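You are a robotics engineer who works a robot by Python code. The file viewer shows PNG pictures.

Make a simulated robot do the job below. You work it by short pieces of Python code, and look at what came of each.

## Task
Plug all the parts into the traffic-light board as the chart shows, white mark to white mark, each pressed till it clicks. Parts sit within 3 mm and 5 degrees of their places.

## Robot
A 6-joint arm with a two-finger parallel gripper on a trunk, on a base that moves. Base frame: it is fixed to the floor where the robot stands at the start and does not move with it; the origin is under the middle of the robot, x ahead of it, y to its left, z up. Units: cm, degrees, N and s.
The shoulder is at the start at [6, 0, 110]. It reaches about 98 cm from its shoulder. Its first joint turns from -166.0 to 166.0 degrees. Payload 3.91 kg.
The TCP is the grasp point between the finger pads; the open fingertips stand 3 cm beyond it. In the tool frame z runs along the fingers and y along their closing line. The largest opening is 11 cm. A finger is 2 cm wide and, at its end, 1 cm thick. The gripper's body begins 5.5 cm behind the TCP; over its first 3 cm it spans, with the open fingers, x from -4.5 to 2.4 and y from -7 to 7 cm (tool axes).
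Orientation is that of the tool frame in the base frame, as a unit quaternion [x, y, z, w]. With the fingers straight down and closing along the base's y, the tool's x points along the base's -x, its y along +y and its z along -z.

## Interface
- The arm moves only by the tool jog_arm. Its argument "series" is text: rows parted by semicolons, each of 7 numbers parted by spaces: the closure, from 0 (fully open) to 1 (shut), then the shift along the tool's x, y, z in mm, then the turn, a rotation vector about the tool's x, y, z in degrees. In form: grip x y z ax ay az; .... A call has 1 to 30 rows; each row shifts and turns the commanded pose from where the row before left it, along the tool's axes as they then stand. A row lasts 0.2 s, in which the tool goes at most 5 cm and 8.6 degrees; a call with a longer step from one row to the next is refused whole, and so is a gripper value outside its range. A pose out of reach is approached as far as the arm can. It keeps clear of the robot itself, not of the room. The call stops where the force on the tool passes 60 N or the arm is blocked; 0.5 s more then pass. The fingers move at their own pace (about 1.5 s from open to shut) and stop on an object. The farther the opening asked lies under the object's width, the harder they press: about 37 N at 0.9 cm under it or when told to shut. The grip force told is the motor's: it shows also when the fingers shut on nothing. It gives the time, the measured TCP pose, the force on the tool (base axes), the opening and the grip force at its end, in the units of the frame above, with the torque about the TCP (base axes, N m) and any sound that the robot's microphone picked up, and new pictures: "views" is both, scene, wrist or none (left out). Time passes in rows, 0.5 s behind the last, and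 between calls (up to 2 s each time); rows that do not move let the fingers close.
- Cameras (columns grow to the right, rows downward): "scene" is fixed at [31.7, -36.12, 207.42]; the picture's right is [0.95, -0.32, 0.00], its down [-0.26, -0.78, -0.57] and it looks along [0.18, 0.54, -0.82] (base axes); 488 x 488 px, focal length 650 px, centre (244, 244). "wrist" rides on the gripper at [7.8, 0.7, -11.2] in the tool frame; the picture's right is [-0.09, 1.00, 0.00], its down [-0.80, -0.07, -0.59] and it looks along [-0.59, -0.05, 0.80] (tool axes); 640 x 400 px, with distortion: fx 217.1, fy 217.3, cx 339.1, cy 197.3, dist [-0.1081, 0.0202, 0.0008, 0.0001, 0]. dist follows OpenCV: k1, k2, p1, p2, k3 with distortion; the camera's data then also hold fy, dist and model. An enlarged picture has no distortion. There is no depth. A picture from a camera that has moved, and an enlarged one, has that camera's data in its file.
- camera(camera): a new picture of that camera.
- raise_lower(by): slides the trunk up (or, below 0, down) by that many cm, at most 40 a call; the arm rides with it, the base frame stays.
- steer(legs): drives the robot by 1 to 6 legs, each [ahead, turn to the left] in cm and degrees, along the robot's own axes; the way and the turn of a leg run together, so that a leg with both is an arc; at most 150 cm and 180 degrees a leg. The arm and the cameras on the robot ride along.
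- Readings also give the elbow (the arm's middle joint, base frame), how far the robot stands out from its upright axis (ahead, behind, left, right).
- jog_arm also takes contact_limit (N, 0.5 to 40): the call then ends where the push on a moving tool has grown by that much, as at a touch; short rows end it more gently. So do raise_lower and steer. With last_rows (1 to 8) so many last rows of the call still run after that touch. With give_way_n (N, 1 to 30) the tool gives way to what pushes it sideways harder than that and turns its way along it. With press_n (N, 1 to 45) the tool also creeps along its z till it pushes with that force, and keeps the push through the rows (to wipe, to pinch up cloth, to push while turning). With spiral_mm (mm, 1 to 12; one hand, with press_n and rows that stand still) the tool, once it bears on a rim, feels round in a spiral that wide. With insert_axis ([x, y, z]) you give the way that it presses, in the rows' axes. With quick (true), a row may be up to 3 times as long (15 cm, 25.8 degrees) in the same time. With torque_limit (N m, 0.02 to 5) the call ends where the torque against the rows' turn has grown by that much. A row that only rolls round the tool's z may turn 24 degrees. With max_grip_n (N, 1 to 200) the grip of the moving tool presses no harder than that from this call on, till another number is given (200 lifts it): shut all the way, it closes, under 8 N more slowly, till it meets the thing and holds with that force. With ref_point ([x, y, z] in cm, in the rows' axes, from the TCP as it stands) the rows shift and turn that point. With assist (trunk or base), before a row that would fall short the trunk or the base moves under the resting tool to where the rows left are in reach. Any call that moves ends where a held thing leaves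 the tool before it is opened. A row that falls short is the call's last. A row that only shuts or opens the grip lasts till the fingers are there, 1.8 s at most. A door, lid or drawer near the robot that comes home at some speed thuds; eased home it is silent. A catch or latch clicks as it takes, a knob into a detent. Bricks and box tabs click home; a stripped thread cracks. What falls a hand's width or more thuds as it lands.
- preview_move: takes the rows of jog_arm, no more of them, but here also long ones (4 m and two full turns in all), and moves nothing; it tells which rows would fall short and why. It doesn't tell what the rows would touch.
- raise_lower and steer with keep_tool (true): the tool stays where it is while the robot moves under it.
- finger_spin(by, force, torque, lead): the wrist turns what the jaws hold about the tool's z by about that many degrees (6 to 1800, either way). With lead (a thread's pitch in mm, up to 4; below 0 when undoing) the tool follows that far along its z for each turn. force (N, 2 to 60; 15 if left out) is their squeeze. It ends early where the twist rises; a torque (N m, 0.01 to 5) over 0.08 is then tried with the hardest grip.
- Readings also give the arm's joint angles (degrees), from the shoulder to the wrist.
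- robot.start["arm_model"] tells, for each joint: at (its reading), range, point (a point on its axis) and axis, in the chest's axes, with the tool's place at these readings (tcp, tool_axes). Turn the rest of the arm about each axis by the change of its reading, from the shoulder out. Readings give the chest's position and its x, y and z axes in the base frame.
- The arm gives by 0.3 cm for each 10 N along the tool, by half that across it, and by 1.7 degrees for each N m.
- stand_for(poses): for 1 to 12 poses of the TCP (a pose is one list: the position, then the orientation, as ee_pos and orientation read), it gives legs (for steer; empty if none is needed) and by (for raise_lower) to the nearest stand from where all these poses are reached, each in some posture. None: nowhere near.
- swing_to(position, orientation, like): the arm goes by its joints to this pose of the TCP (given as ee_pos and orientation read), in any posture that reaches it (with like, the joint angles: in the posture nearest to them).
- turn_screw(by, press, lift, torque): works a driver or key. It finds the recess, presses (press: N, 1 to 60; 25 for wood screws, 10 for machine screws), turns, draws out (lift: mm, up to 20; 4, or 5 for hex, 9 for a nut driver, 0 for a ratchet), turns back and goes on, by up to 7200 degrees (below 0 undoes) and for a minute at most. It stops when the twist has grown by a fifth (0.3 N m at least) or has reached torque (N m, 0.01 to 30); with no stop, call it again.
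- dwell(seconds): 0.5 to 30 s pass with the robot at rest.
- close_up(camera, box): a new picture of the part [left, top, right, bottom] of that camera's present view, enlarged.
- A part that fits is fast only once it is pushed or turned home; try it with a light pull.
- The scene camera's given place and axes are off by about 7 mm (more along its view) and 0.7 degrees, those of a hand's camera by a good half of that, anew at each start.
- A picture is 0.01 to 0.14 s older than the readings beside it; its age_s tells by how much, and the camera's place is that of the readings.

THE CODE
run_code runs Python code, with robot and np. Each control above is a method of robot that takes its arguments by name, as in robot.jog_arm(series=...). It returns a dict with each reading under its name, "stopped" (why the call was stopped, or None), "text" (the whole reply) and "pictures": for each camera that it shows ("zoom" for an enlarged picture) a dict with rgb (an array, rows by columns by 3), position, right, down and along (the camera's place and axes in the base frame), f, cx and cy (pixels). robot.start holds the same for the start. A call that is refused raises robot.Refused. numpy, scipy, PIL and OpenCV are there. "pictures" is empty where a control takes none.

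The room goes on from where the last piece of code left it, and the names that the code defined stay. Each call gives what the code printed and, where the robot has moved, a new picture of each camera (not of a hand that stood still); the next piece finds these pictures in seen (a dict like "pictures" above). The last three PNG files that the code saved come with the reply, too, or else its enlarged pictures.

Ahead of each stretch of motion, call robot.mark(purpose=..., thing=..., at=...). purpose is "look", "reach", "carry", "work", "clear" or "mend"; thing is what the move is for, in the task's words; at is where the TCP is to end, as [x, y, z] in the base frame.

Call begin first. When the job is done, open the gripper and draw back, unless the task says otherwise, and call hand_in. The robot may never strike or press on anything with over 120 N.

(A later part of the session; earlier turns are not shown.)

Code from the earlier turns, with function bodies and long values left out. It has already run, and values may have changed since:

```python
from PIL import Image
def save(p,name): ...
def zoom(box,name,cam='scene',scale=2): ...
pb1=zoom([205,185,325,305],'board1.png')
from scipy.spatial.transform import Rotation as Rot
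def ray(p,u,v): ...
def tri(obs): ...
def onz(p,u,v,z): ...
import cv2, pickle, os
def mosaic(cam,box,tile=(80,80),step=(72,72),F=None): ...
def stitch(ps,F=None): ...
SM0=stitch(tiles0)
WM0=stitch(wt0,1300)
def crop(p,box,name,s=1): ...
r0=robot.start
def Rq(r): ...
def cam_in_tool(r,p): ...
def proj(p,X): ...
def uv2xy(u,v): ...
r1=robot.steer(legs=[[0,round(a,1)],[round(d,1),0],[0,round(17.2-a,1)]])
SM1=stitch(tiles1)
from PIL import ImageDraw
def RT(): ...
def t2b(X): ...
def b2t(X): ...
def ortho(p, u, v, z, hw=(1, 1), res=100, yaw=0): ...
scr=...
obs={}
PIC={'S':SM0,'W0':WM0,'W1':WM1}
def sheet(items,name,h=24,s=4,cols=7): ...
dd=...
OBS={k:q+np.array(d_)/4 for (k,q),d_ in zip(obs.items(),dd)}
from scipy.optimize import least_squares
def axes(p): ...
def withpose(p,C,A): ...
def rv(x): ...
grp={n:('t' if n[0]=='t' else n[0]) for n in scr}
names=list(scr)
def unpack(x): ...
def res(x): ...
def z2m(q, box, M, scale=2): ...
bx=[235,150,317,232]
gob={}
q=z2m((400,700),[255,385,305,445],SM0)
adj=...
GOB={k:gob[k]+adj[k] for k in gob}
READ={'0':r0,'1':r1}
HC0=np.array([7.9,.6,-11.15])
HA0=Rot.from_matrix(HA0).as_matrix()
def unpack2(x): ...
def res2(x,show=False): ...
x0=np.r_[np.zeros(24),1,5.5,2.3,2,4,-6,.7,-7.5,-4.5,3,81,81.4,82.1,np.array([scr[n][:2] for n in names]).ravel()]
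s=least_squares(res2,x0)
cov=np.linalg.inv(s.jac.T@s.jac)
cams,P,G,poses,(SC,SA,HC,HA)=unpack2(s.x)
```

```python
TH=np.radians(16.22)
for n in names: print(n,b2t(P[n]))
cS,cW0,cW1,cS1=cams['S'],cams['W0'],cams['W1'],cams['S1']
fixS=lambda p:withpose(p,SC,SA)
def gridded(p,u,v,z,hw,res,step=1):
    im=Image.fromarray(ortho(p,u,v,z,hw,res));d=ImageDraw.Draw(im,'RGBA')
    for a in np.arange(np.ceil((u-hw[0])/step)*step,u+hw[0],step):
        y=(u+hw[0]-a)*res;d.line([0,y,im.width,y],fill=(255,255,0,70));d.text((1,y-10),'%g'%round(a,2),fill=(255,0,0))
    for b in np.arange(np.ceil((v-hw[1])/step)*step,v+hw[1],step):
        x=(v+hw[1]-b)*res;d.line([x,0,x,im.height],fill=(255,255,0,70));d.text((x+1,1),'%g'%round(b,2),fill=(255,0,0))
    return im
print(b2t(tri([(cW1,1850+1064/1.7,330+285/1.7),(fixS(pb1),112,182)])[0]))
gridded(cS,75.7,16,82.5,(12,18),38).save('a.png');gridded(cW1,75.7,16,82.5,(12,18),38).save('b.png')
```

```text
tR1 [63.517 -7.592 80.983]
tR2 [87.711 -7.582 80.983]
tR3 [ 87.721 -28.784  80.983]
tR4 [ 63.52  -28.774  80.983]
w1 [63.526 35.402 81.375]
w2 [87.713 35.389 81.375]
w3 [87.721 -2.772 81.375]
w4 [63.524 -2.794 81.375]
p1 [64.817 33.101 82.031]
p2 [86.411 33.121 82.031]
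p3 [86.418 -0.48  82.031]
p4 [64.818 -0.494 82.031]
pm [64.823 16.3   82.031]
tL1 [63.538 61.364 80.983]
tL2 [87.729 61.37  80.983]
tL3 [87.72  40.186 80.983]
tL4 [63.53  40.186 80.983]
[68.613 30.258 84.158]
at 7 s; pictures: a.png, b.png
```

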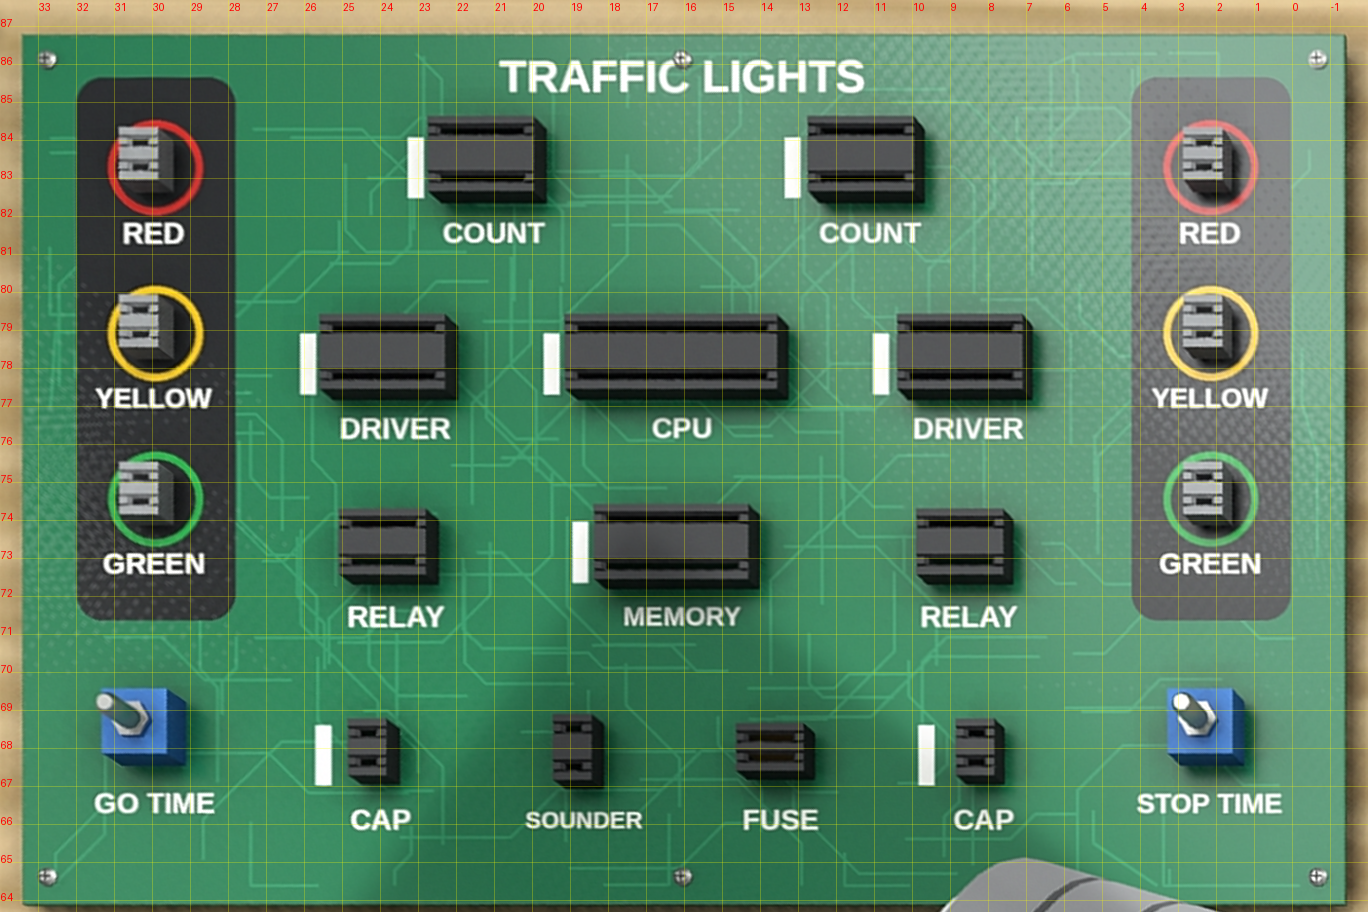

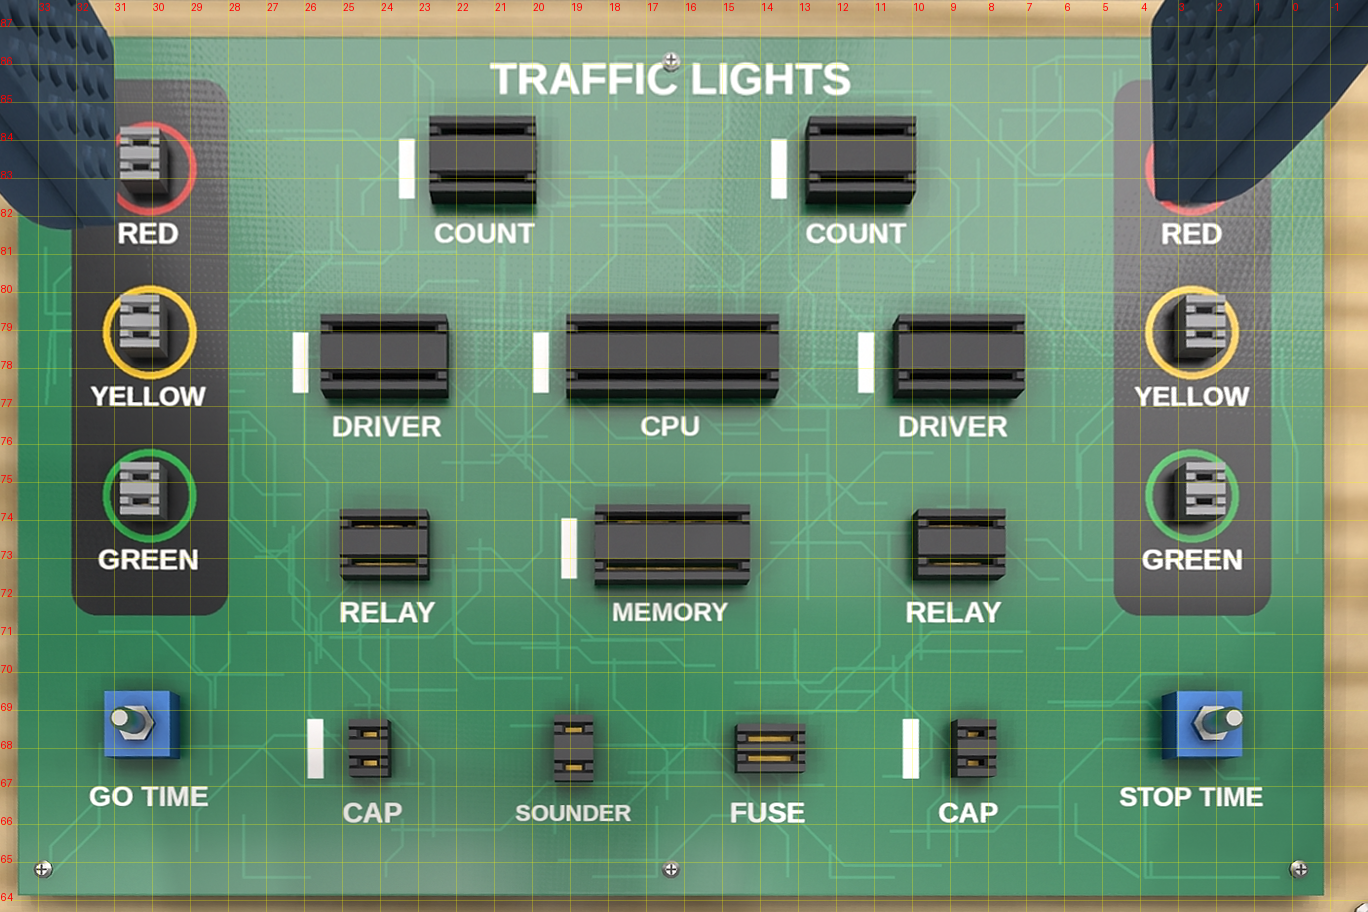

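```python
from scipy.ndimage import map_coordinates, gaussian_filter1d
def rect_pts(par,n=9,m=0.12):
    u,v,z,hu,hv,yaw=par;c,s=np.cos(np.radians(yaw)),np.sin(np.radians(yaw))
    t=np.linspace(-1+2*m,1-2*m,n);o=np.ones(n)
    a=np.r_[o*hu,-o*hu,t*hu,t*hu];b=np.r_[t*hv,t*hv,o*hv,-o*hv]
    da=np.r_[0*o,0*o,o,o];db=np.r_[o,o,0*o,0*o]
    return np.c_[u+c*a-s*b,v+s*a+c*b,np.full(4*n,z)],np.c_[c*da-s*db,s*da+c*db,np.zeros(4*n)]
def find_edges(p,X,D,r=3,thr=4,tob=True):
    # X,D in table frame; returns edge points, normals, mask
    f=t2b if tob else (lambda a:a)
    q=proj(p,f(X));t=proj(p,f(X+0.01*D))-q;t/=np.linalg.norm(t,axis=1)[:,None];n=np.c_[-t[:,1],t[:,0]]
    ss=np.arange(-r-2,r+2.01,.25);ts=np.array([-2,-1,0,1,2.])
    G_=q[:,None,None,:]+ss[None,:,None,None]*n[:,None,None,:]+ts[None,None,:,None]*t[:,None,None,:]-.5
    H,W=p['rgb'].shape[:2];ok=(G_[...,0].min((1,2))>1)&(G_[...,1].min((1,2))>1)&(G_[...,0].max((1,2))<W-2)&(G_[...,1].max((1,2))<H-2)
    sh=G_.shape[:3]
    pr=cv2.remap(p['rgb'],G_[...,0].reshape(sh[0],-1).astype(np.float32),G_[...,1].reshape(sh[0],-1).astype(np.float32),cv2.INTER_CUBIC).reshape(*sh,3).astype(float).mean(2)
    g=np.linalg.norm(gaussian_filter1d(pr,2.5,axis=1,order=1,mode='nearest'),axis=2)*4
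    pk=np.zeros_like(g,bool);pk[:,1:-1]=(g[:,1:-1]>=g[:,:-2])&(g[:,1:-1]>g[:,2:]);pk&=(np.abs(ss)<=r)[None,:]
    sc=np.where(pk,g*np.exp(-.5*(ss/r)**2),0);i=np.clip(sc.argmax(1),1,len(ss)-2);k=np.arange(len(q))
    den=g[k,i-1]-2*g[k,i]+g[k,i+1];off=np.where(np.abs(den)>1e-9,.5*(g[k,i-1]-g[k,i+1])/np.where(np.abs(den)>1e-9,den,1),0)
    s_=ss[i]+.25*off
    return q+s_[:,None]*n,n,ok&(sc[k,i]>thr)
def fit_shape(views,shape,par,free,rs=(4,3,2),show=False):
    par=np.array(par,float);free=list(free)
    for r in rs:
        X,D=shape(par);E=[find_edges(p,X,D,r) for p in views]
        def f(x):
            pp=par.copy();pp[free]=x;X,_=shape(pp)
            return np.concatenate([(((proj(p,t2b(X))-e)*n).sum(1))[m] for p,(e,n,m) in zip(views,E)]+[1e-2*(x-par[free])])
        s=least_squares(f,par[free],loss='soft_l1',f_scale=.4);par[free]=s.x
    e=f(s.x)
    return par,round(float(np.median(np.abs(e))),2),len(e)
BC=np.array([75.617,16.305])
SOCK=dict(countL=(8,5,1.02,1.42),countR=(8,-5,1.02,1.42),drvL=(2.8,7.6,1.0,1.67),drvR=(2.8,-7.6,1.0,1.67),cpu=(2.8,0,1,2.8),mem=(-2.2,0,1,2.03),relL=(-2.2,7.6,.88,1.18),relR=(-2.2,-7.6,.88,1.18),
 capL=(-7.6,8,.75,.52),capR=(-7.6,-8,.75,.52),snd=(-7.6,2.6,.87,.52),fuse=(-7.6,-2.6,.65,.92),redL=(8,14,.7,.52),yelL=(3.6,14,.7,.52),grnL=(-.8,14,.7,.52),yelR=(3.6,-14,.7,.52),grnR=(-.8,-14,.7,.52))
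for n,(a,b,hu,hv) in SOCK.items():
    par,e,k=fit_shape([cS,cW1],rect_pts,[BC[0]+a,BC[1]+b,82.53,hu,hv,0],range(6),rs=(2,2,1.5))
    print(n,par[:2]-BC,par[2:],e,k)
gridded(cS,75.7,50.8,82.0,(13,12),45).save('a.png');gridded(cS,75.7,-18.2,82.0,(13,12),45).save('b.png')
```

```text
countL [7.945 4.969] [82.691  0.985  1.414 -0.002] 0.13 78
countR [ 8.001 -4.993] [82.581  0.987  1.401 -0.066] 0.08 78
drvL [2.728 7.533] [82.756  0.984  1.681 -0.008] 0.11 78
drvR [ 2.801 -7.595] [82.58   0.987  1.653  0.028] 0.07 78
cpu [2.801 0.001] [82.583  0.987  2.795  0.001] 0.05 78
mem [-2.195 -0.001] [82.572  0.986  2.033  0.043] 0.07 78
relL [-2.201  7.592] [82.592  0.866  1.149 -0.059] 0.07 78
relR [-2.193 -7.596] [82.579  0.868  1.145 -0.021] 0.1 78
capL [-7.594  7.995] [82.569  0.745  0.509  0.229] 0.08 77
capR [-7.597 -7.997] [82.573  0.746  0.509 -0.011] 0.05 78
snd [-7.595  2.598] [82.569  0.865  0.511  0.053] 0.06 78
fuse [-7.593 -2.595] [82.567  0.629  0.892  0.219] 0.1 78
redL [ 7.986 13.976] [82.625  0.691  0.514  0.058] 0.06 78
yelL [ 3.595 13.984] [82.601  0.686  0.513 -0.239] 0.11 77
grnL [-0.79  13.997] [82.577  0.688  0.512 -0.11 ] 0.06 78
yelR [  3.609 -13.992] [82.598  0.702  0.516 -0.187] 0.07 78
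grnR [ -0.799 -13.994] [82.595  0.686  0.515  0.14 ] 0.09 78
at 7 s; pictures: a.png, b.png
```

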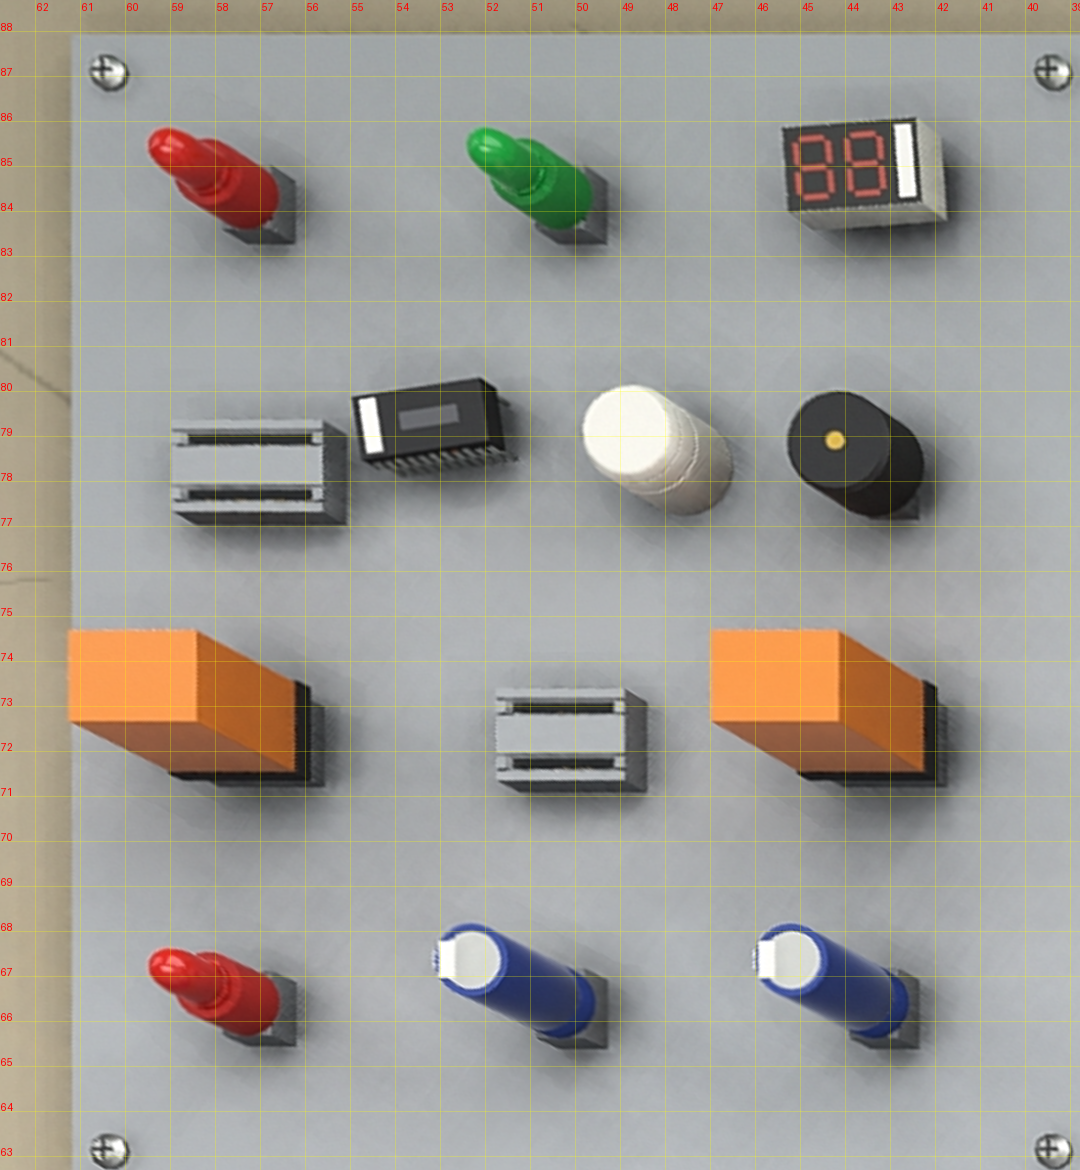

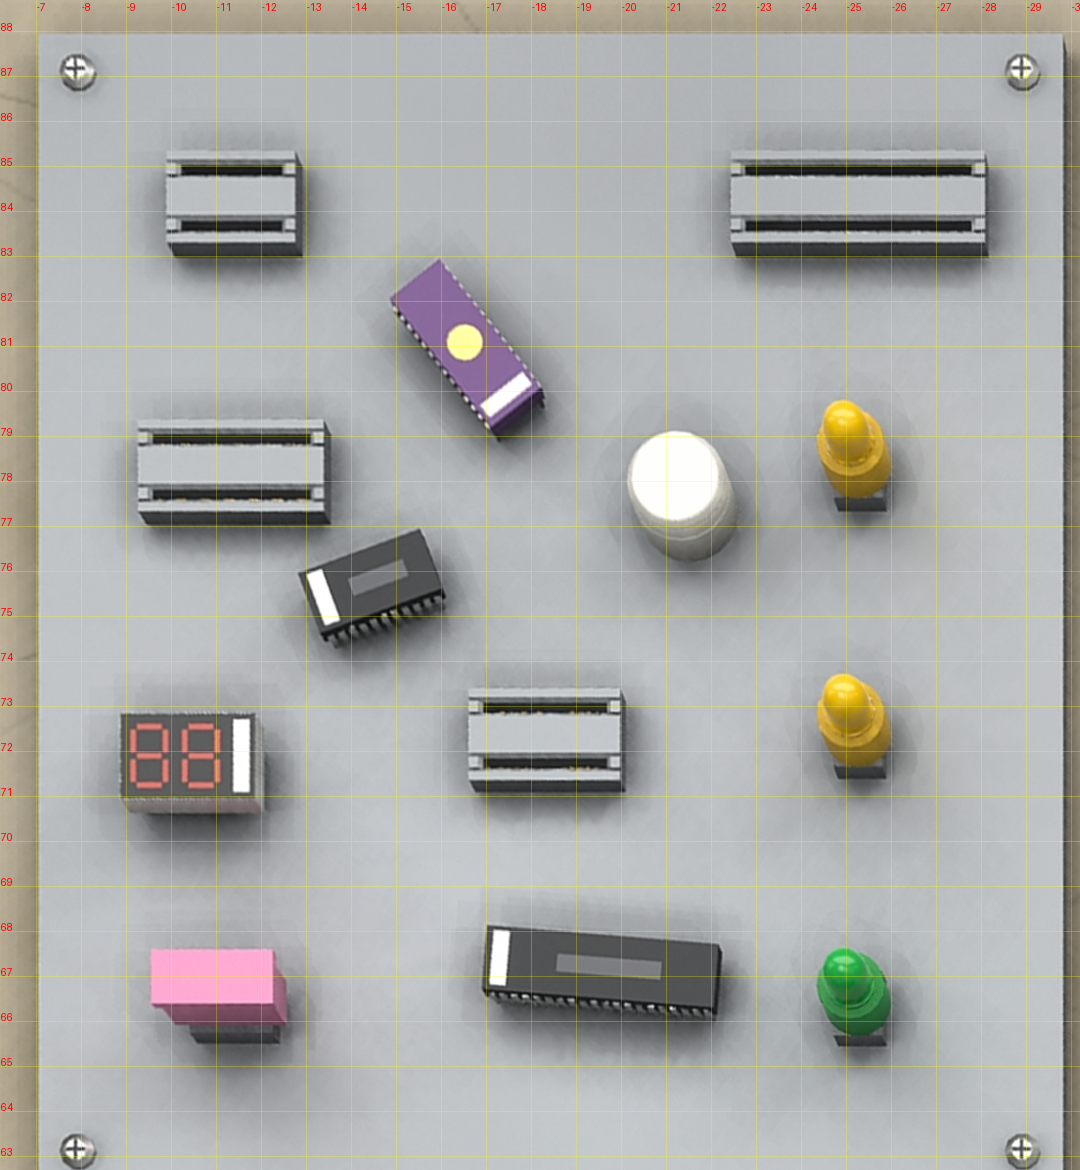

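```python
gridded(cW1,75.7,50.8,82.0,(13,12),45).save('a.png');gridded(cW1,75.7,-18.2,82.0,(13,12),45).save('b.png')
print(b2t(SC),b2t(cW1['position']))
```

```text
[ 20.357 -43.969 207.444] [ 64.62   18.749 116.963]
at 7 s; pictures: a.png, b.png
```

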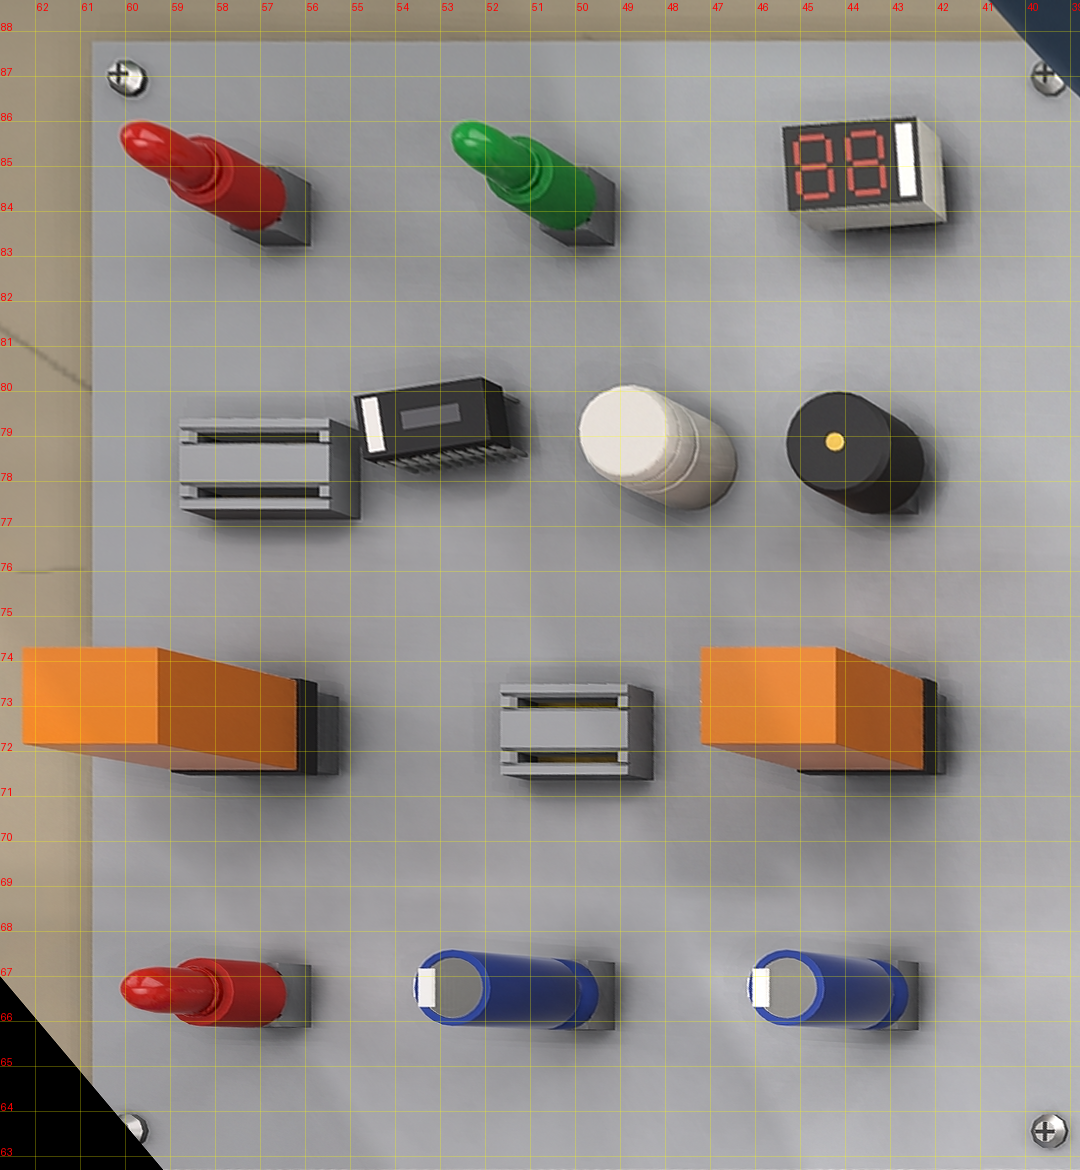

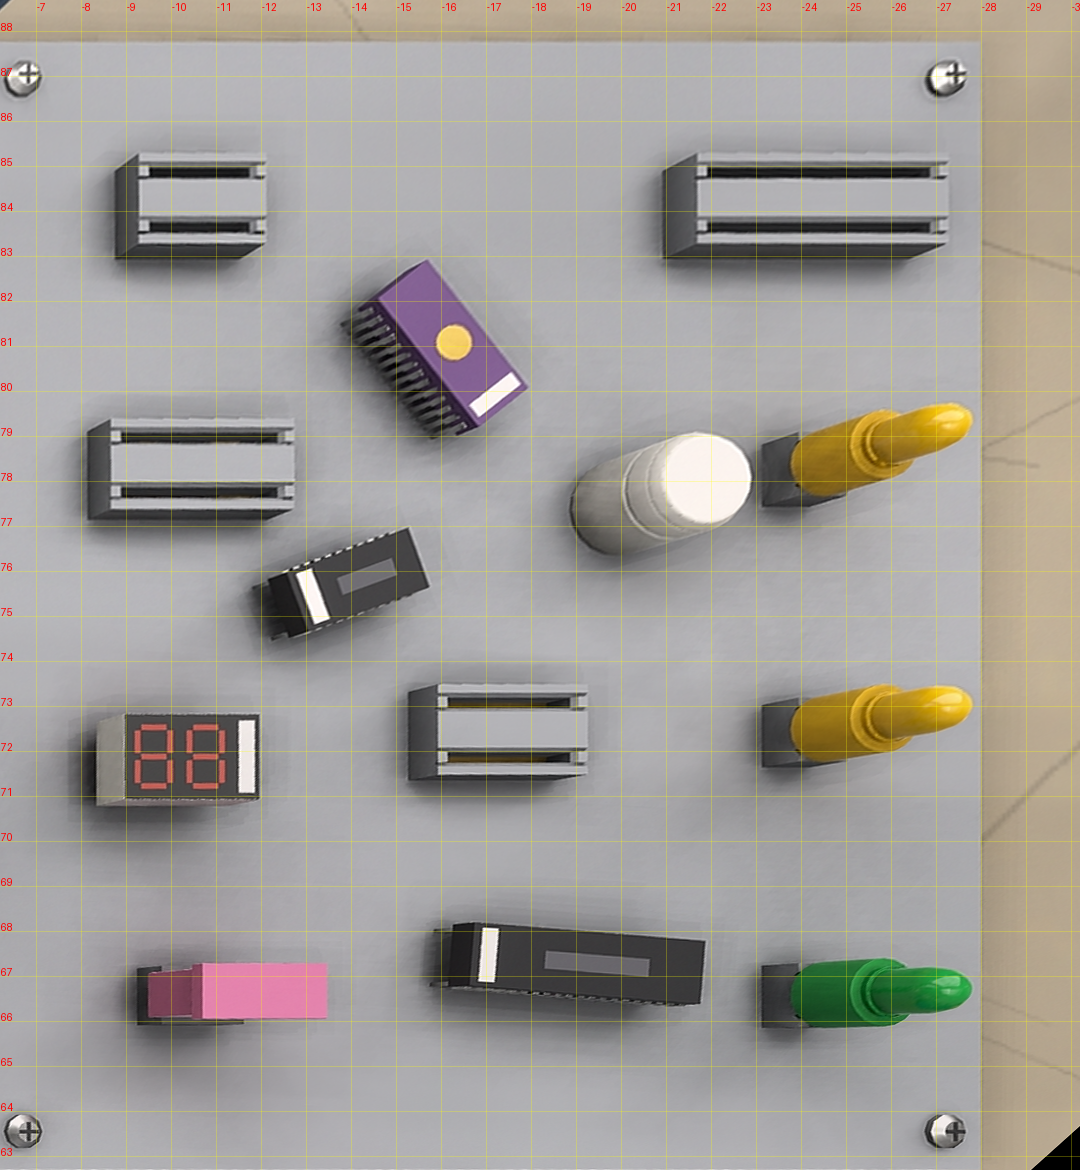

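```python
def tri2(v0,qs,qw):
    o=[]
    for p,q in((cS,qs),(cW1,qw)):
        X=t2b([88.7-q[1]/45,v0+12-q[0]/45,82.]);o.append((p,*proj(p,X)[0]))
    X,e=tri(o);return b2t(X),e
def circ_pts(par,n=28):
    u,v,z,r=par;t=np.arange(n)*2*np.pi/n
    return np.c_[u+r*np.cos(t),v+r*np.sin(t),np.full(n,z)],np.c_[-np.sin(t),np.cos(t),0*t]
L,Rr=50.8,-18.2
I=dict(cpu=(Rr,(609,966),(597,964),(.75,2.6,-4.5)),mem=(Rr,(465,342),(454,342),(.7,1.85,-52)),drv1=(Rr,(378,577),(367,577),(.7,1.45,21)),cnt1=(Rr,(188,754),(192,756),(.93,1.5,0)),
fuse=(Rr,(212,976),(264,991),(.6,1.35,0)),knob1=(Rr,(675,476),(707,478),(.98,)),h1=(Rr,(545,735),(513,730),(.99,1.65,0)),h2=(Rr,(858,197),(822,198),(.99,2.8,0)),
cnt2=(L,(852,163),(852,163),(.93,1.5,4)),drv2=(L,(429,417),(431,416),(.7,1.45,8)),knob2=(L,(627,430),(624,431),(.98,)),snd=(L,(835,440),(835,441),(1.08,)),rel1=(L,(775,675),(768,695),(1.0,1.4,0)),rel2=(L,(132,675),(90,695),(1.0,1.4,0)),cap1=(L,(791,959),(786,987),(.78,)),cap2=(L,(471,959),(453,987),(.78,)),h3=(L,(560,733),(564,730),(.99,1.4,0)))
FIT={}
for n,(v0,qs,qw,sh) in I.items():
    X,e=tri2(v0,qs,qw)
    par,me,k=fit_shape([cS,cW1],rect_pts if len(sh)==3 else circ_pts,np.r_[X,sh],range(3+len(sh)),rs=(3,2,1.5))
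    FIT[n]=par;print(n,X,e,'|',par,me,k)
```

```text
cpu [ 67.301 -19.693  81.797] [0.008, 0.008] | [ 67.271 -19.697  81.8     0.729   2.627  -4.729] 0.16 66
mem [ 81.195 -16.49   81.8  ] [0.001, 0.001] | [ 81.179 -16.488  81.783   0.695   1.827 -51.834] 0.13 78
drv1 [ 75.955 -14.553  81.797] [0.011, 0.011] | [ 75.944 -14.531  81.796   0.71    1.452  19.955] 0.09 66
cnt1 [ 71.895 -10.4    82.087] [0.013, 0.013] | [ 71.867 -10.398  82.088   0.933   1.488   0.026] 0.08 78
fuse [ 66.626 -11.177  83.014] [0.008, 0.008] | [ 66.622 -11.182  83.026   0.594   1.343   0.281] 0.09 78
knob1 [ 77.876 -21.296  82.53 ] [0.002, 0.002] | [ 77.87  -21.291  82.527   0.969] 0.23 60
h1 [ 72.605 -18.194  81.428] [0.001, 0.001] | [ 72.616 -18.182  81.437   1.021   1.691   0.004] 0.07 77
h2 [ 84.621 -25.18   81.421] [0.004, 0.004] | [ 84.618 -25.181  81.438   1.022   2.835   0.025] 0.07 77
cnt2 [85.078 43.867 82.   ] [0.0, 0.0] | [84.943 43.723 82.19   0.932  1.489  4.325] 0.08 78
drv2 [79.553 53.458 81.758] [0.005, 0.005] | [79.556 53.423 81.744  0.707  1.543  8.503] 0.08 70
knob2 [78.909 48.493 82.508] [0.003, 0.003] | [78.898 48.496 82.511  0.966] 0.15 58
snd [78.775 44.023 82.31 ] [0.003, 0.003] | [78.669 43.819 82.571  1.069] 0.23 51
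rel1 [72.633 43.788 84.514] [0.004, 0.004] | [72.646 43.835 84.45   0.992  1.394  0.032] 0.05 78
rel2 [72.641 57.805 84.49 ] [0.0, 0.0] | [72.626 57.787 84.504  0.989  1.395  0.074] 0.08 78
cap1 [66.643 43.812 83.993] [0.005, 0.005] | [66.626 43.808 83.987  0.792] 0.12 59
cap2 [66.646 50.813 83.978] [0.002, 0.002] | [66.625 50.79  84.007  0.792] 0.14 58
h3 [72.581 50.666 81.572] [0.011, 0.011] | [72.629 50.807 81.393  1.022  1.434  0.048] 0.08 78
at 7 s; pictures: none, as the robot has not moved
```

```python
for z0 in (80.75,80.85):
    print('trayR',fit_shape([cS,cW1,cW0],lambda p:rect_pts(p,25,.05),[75.617,-18.182,z0,13,11.5,0],range(6),rs=(3,2,1.5)))
print('pcb mark',fit_shape([cS,cW1],rect_pts,[BC[0]-7.6,BC[1]-8+1.65,81.9,.8,.2,0],range(6),rs=(4,3,2)))
print('pcb mark',fit_shape([cS,cW1],rect_pts,[BC[0]+2.8,BC[1]+3.6,81.9,.8,.2,0],range(6),rs=(4,3,2)))
for sg in(1,-1):
    par=fit_shape([cS,cW1],circ_pts,[BC[0]-7,BC[1]+14*sg,84.15,.22],range(4),rs=(3,2,1.5));print('shaft',par[0][:2]-BC,par)
    par=fit_shape([cS,cW1],rect_pts,[BC[0]-7,BC[1]+14*sg,82.7,.85,.85,0],range(6),rs=(3,2,1.5));print('pot',par[0][:2]-BC,par)
def vortho(p,c,dirv,hw,res=200):
    # vertical plane through c (table frame) along horizontal direction dirv
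    nx,nz=int(2*hw[0]*res),int(2*hw[1]*res)
    a=((np.arange(nx)+.5)/res-hw[0])[None,:]+np.zeros((nz,1));b=(hw[1]-(np.arange(nz)+.5)/res)[:,None]+np.zeros((1,nx))
    X=np.c_[c[0]+dirv[0]*a.ravel(),c[1]+dirv[1]*a.ravel(),c[2]+b.ravel()]
    q=proj(p,t2b(X)).astype(np.float32)-.5
    im=Image.fromarray(cv2.remap(p['rgb'],q[:,0].reshape(nz,nx),q[:,1].reshape(nz,nx),cv2.INTER_CUBIC));d=ImageDraw.Draw(im,'RGBA')
    for z in np.arange(np.ceil((c[2]-hw[1])*5)/5,c[2]+hw[1],.2):
        y=(c[2]+hw[1]-z)*res;d.line([0,y,nx,y],fill=(255,255,0,60));d.text((1,y-10),'%.1f'%z,fill=(255,0,0))
    for a in np.arange(-np.floor(hw[0]*2)/2,hw[0],.5):
        x=(a+hw[0])*res;d.line([x,0,x,nz],fill=(255,255,0,60));d.text((x+1,1),'%.1f'%a,fill=(255,0,0))
    return im
def side(p,par,which,hw=(2.2,1.0),zc=81.4,res=140):
    u,v,z,hu,hv,yaw=par;c,s=np.cos(np.radians(yaw)),np.sin(np.radians(yaw))
    eu,ev=np.array([c,s]),np.array([-s,c])
    if which=='-u': return vortho(p,[*(np.array([u,v])-hu*eu),zc],-ev,hw,res)
    if which=='+u': return vortho(p,[*(np.array([u,v])+hu*eu),zc],ev,hw,res)
    if which=='+v': return vortho(p,[*(np.array([u,v])+hv*ev),zc],-eu,hw,res)
    if which=='-v': return vortho(p,[*(np.array([u,v])-hv*ev),zc],eu,hw,res)
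def tile(ims,name,cols=2):
    w=max(i.width for i in ims);h=max(i.height for i in ims);o=Image.new('RGB',(w*cols,h*((len(ims)+cols-1)//cols)))
    for k,i in enumerate(ims): o.paste(i,((k%cols)*w,(k//cols)*h))
    o.save(name)
tile([side(cW1,FIT['mem'],'-u'),side(cW1,FIT['cpu'],'+v'),side(cW0,FIT['cpu'],'-u',hw=(3,1),res=102),side(cW0,FIT['cnt1'],'-u'),side(cW1,FIT['cnt1'],'+v'),side(cW1,FIT['drv1'],'+v'),side(cW1,FIT['fuse'],'+v',hw=(2.6,1.3),zc=81.9,res=110),side(cW0,FIT['fuse'],'-u',hw=(2.6,1.3),zc=81.9,res=110)],'a.png')
tile([vortho(cW1,[66.62,-25.18+.73,82.5],(-1,0),(1.5,2.2),150),vortho(cW1,[66.62,50.79-.79,82.5],(1,0),(1.5,2.2),150),vortho(cW1,[72.62,57.79-1.4,82.7],(1,0),(1.5,2.2),150),vortho(cW1,[77.87+-.25,-21.29+1.05,82.5],(-.97,-.25),(1.5,2.2),150),vortho(cW1,[78.62-.5,43.79-.95,82.5],(.88,-.48),(1.5,2.2),150),vortho(cW0,[BC[0]-7,BC[1]+14,83.3],(.6,-.8),(1.5,2.2),150)],'b.png',3)
```

```text
trayR (array([ 75.619, -18.182,  80.735,  13.001,  11.503,  -0.003]), 0.12, 255)
trayR (array([ 75.619, -18.182,  80.735,  13.001,  11.503,  -0.003]), 0.12, 255)
pcb mark (array([68.054,  9.877, 81.896,  0.8  ,  0.217,  0.036]), 0.03, 78)
pcb mark (array([78.391, 19.781, 81.912,  0.81 ,  0.211, -0.01 ]), 0.04, 78)
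shaft [-6.991 13.998] (array([68.626, 30.303, 84.068,  0.196]), 0.04, 60)
pot [-6.991 13.998] (array([68.626, 30.303, 82.771,  0.853,  0.853,  0.008]), 0.06, 76)
shaft [ -7.001 -13.993] (array([68.616,  2.312, 84.092,  0.196]), 0.06, 60)
pot [ -7.    -13.994] (array([68.617,  2.311, 82.794,  0.852,  0.853,  0.01 ]), 0.05, 77)
at 7 s; pictures: a.png, b.png
```

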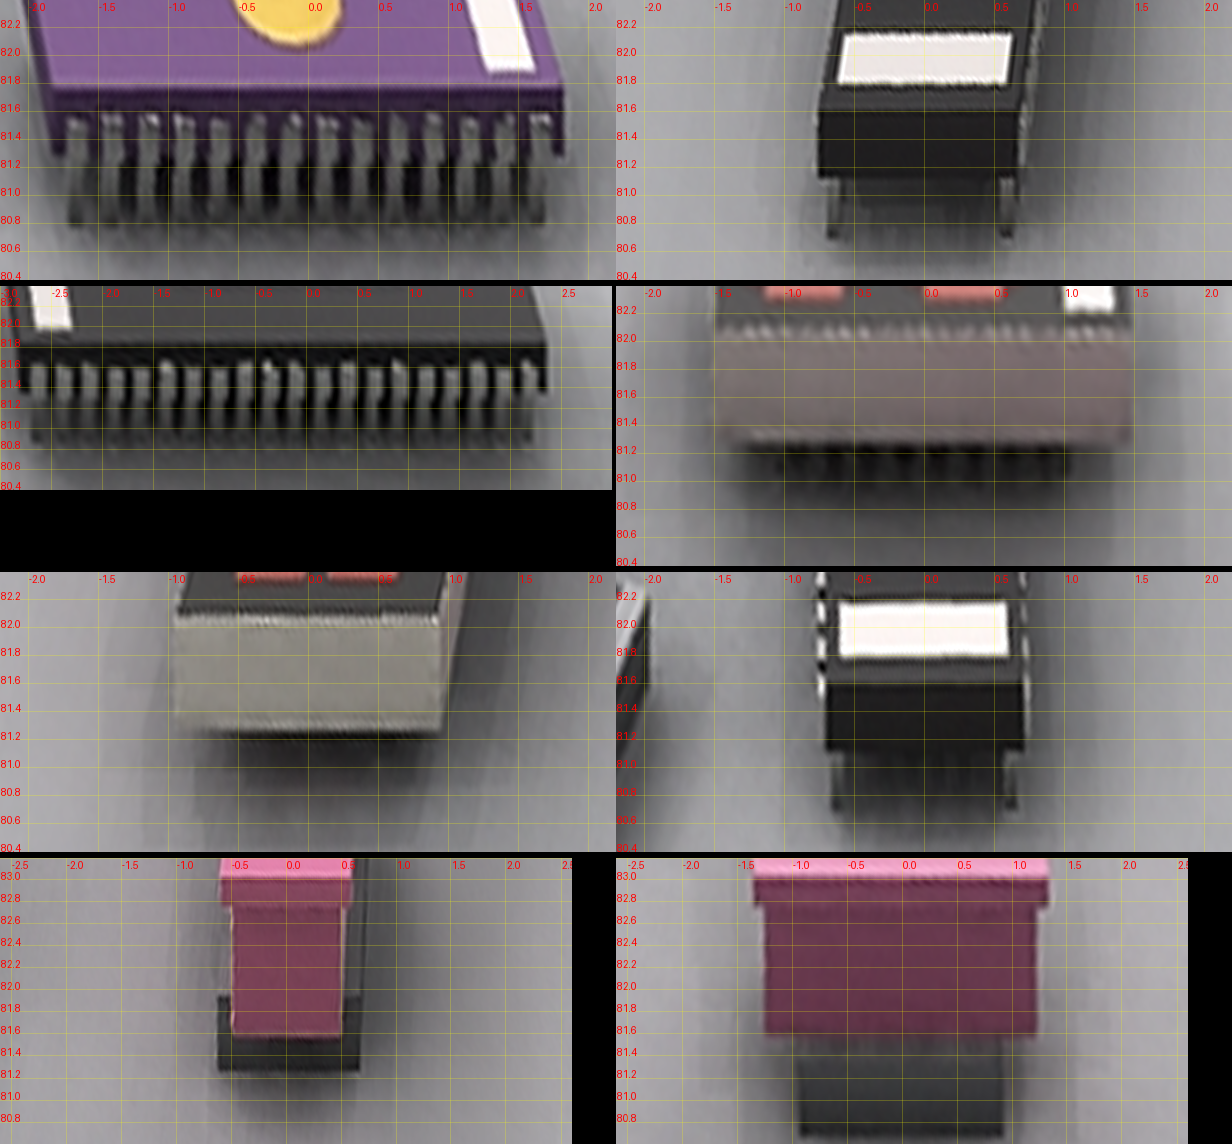

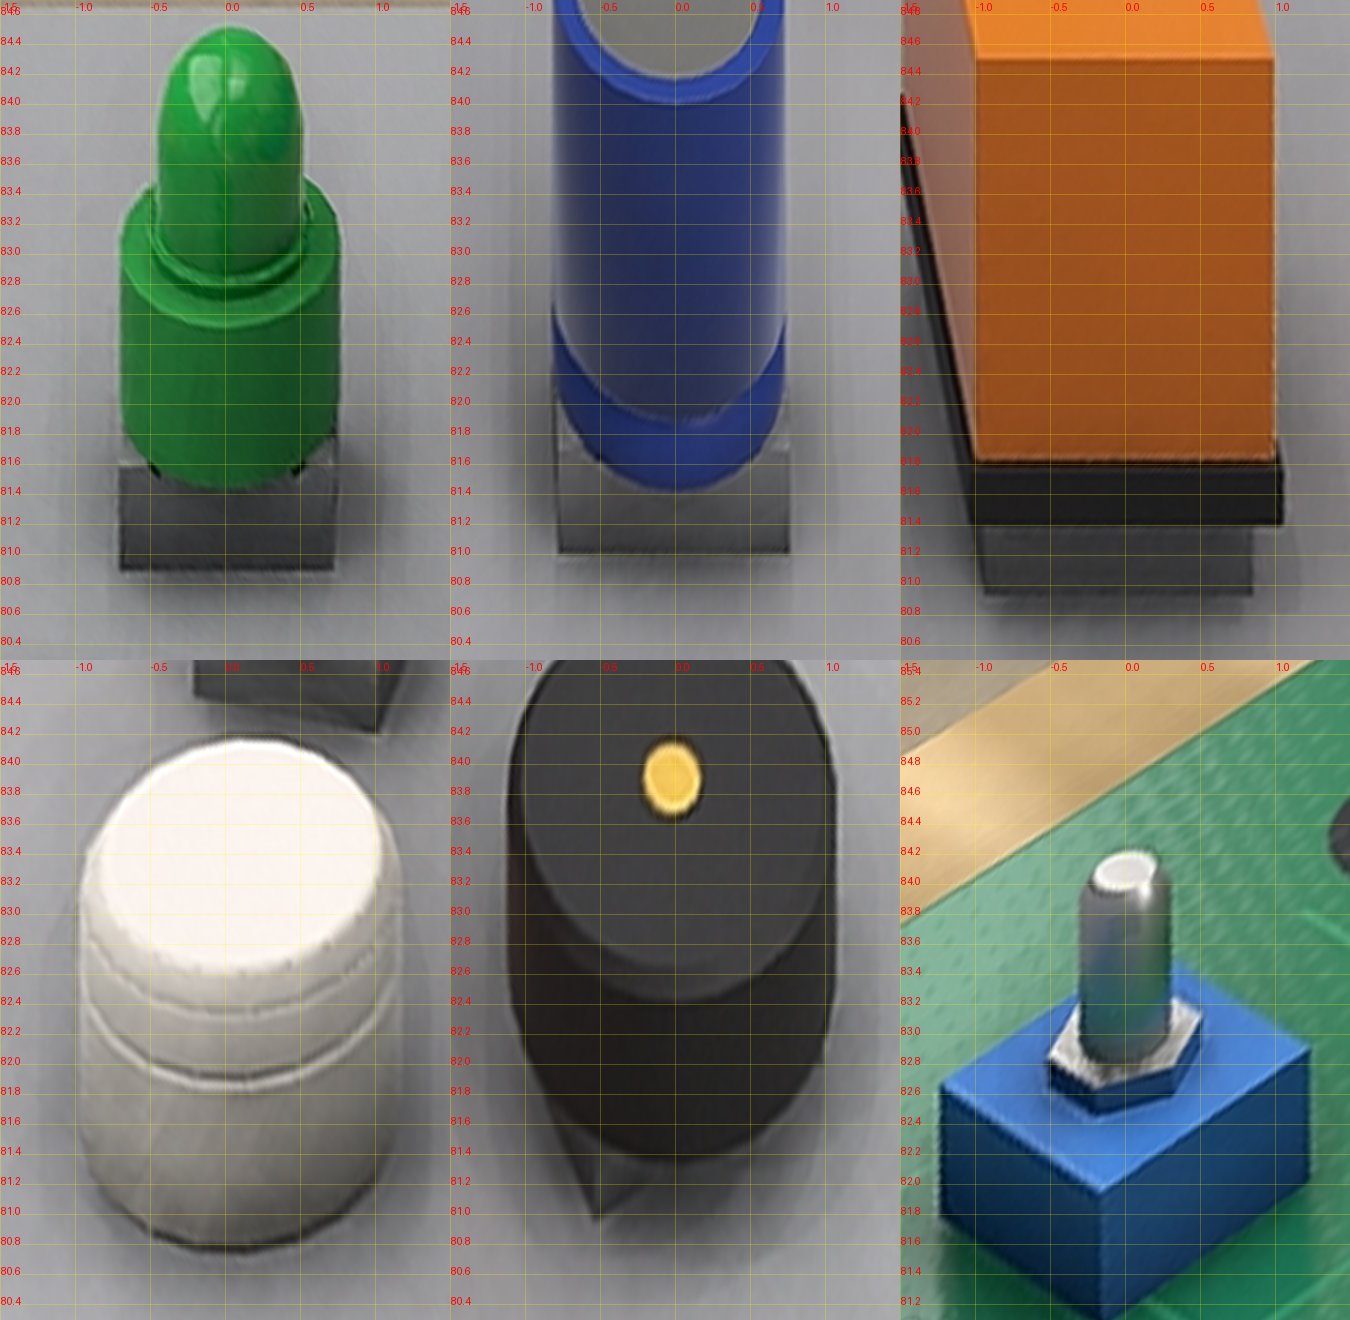

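```python
ZT,ZH,ZP,ZS=80.735,81.435,81.89,82.585
def multi(rects):
    # rects: list of (du,dv,dz,hu,hv,n) in the part's frame; par=(u,v,z,yaw)
    def f(par):
        u,v,z,yaw=par;c,s=np.cos(np.radians(yaw)),np.sin(np.radians(yaw))
        o=[rect_pts((u+c*a-s*b,v+s*a+c*b,z+dz,hu,hv,yaw),n) for a,b,dz,hu,hv,n in rects]
        return np.vstack([x[0] for x in o]),np.vstack([x[1] for x in o])
    return f
def ipx(v0,q,z,cam=None):
    X=t2b([88.7-q[1]/45,v0+12-q[0]/45,82.]);return b2t(onz(cS,*proj(cS,X)[0],z))
for n,v0,qm,qc,yaw,z,hm,hl in[('cpu',Rr,(500,958),(609,966),-4.7,81.79,.6,(.2,1.17)),('drv1',Rr,(323,597),(378,577),20,81.79,.6,(.2,.66)),('mem',Rr,(506,395),(465,342),128.2,81.79,.6,None),('cnt1',Rr,(241,755),(188,754),180,82.09,.82,None),('drv2',L,(371,425),(429,417),8.5,81.79,.6,(.2,.66)),('cnt2',L,(906,160),(852,163),184.3,82.09,.82,None)]:
    fr=range(6) if v0==Rr else (0,1,3,4,5)
    m=fit_shape([cS,cW1],rect_pts,np.r_[ipx(v0,qm,z),hm,.18,yaw],fr,rs=(3,2,2));print(n,'mark',m)
    if hl: c=fit_shape([cS,cW1],rect_pts,np.r_[ipx(v0,qc,z),*hl,yaw],fr,rs=(3,2,2))
    elif n=='mem': c=fit_shape([cS,cW1],circ_pts,np.r_[ipx(v0,qc,z),.39],range(4),rs=(3,2,2))
    else: c=fit_shape([cS,cW1],rect_pts,np.r_[ipx(v0,qc,z),.93,1.49,yaw],fr,rs=(3,2,2))
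    d=m[0][:2]-c[0][:2];print(n,'centre',c,'dist',np.linalg.norm(d),'yaw',np.degrees(np.arctan2(d[1],d[0]))-90)
```

```text
cpu mark (array([ 67.494, -17.261,  81.803,   0.606,   0.182,  -4.685]), 0.05, 78)
cpu centre (array([ 67.297, -19.693,  81.795,   0.198,   1.164,  -4.712]), 0.03, 78) dist 2.4405758037983833 yaw -4.63544397724813
drv1 mark (array([ 75.511, -13.335,  81.803,   0.605,   0.183,  20.167]), 0.05, 78)
drv1 centre (array([ 75.958, -14.554,  81.795,   0.199,   0.65 ,  20.079]), 0.05, 78) dist 1.298010084322143 yaw 20.110496897933245
mem mark (array([ 80.02 , -17.405,  81.804,   0.602,   0.177, 128.2  ]), 0.07, 78)
mem centre (array([ 81.183, -16.487,  81.806,   0.39 ]), 0.07, 60) dist 1.4816285722522224 yaw -231.7123709368288
cnt1 mark (array([ 71.865, -11.594,  82.105,   0.806,   0.182, 179.905]), 0.1, 78)
cnt1 centre (array([ 71.867, -10.398,  82.088,   0.933,   1.488, 180.026]), 0.07, 78) dist 1.1957404457174614 yaw -180.09930665996217
drv2 mark (array([79.347, 54.726, 81.79 ,  0.607,  0.182,  8.661]), 0.09, 77)
drv2 centre (array([79.537, 53.437, 81.79 ,  0.2  ,  0.65 ,  8.546]), 0.05, 77) dist 1.3027606673287861 yaw 8.386421889709268
cnt2 mark (array([ 85.096,  42.613,  82.09 ,   0.811,   0.183, 184.279]), 0.12, 77)
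cnt2 centre (array([ 84.999,  43.794,  82.09 ,   0.934,   1.492, 184.318]), 0.11, 77) dist 1.185016770924687 yaw -175.30057763162307
at 7 s; pictures: none, as the robot has not moved
```

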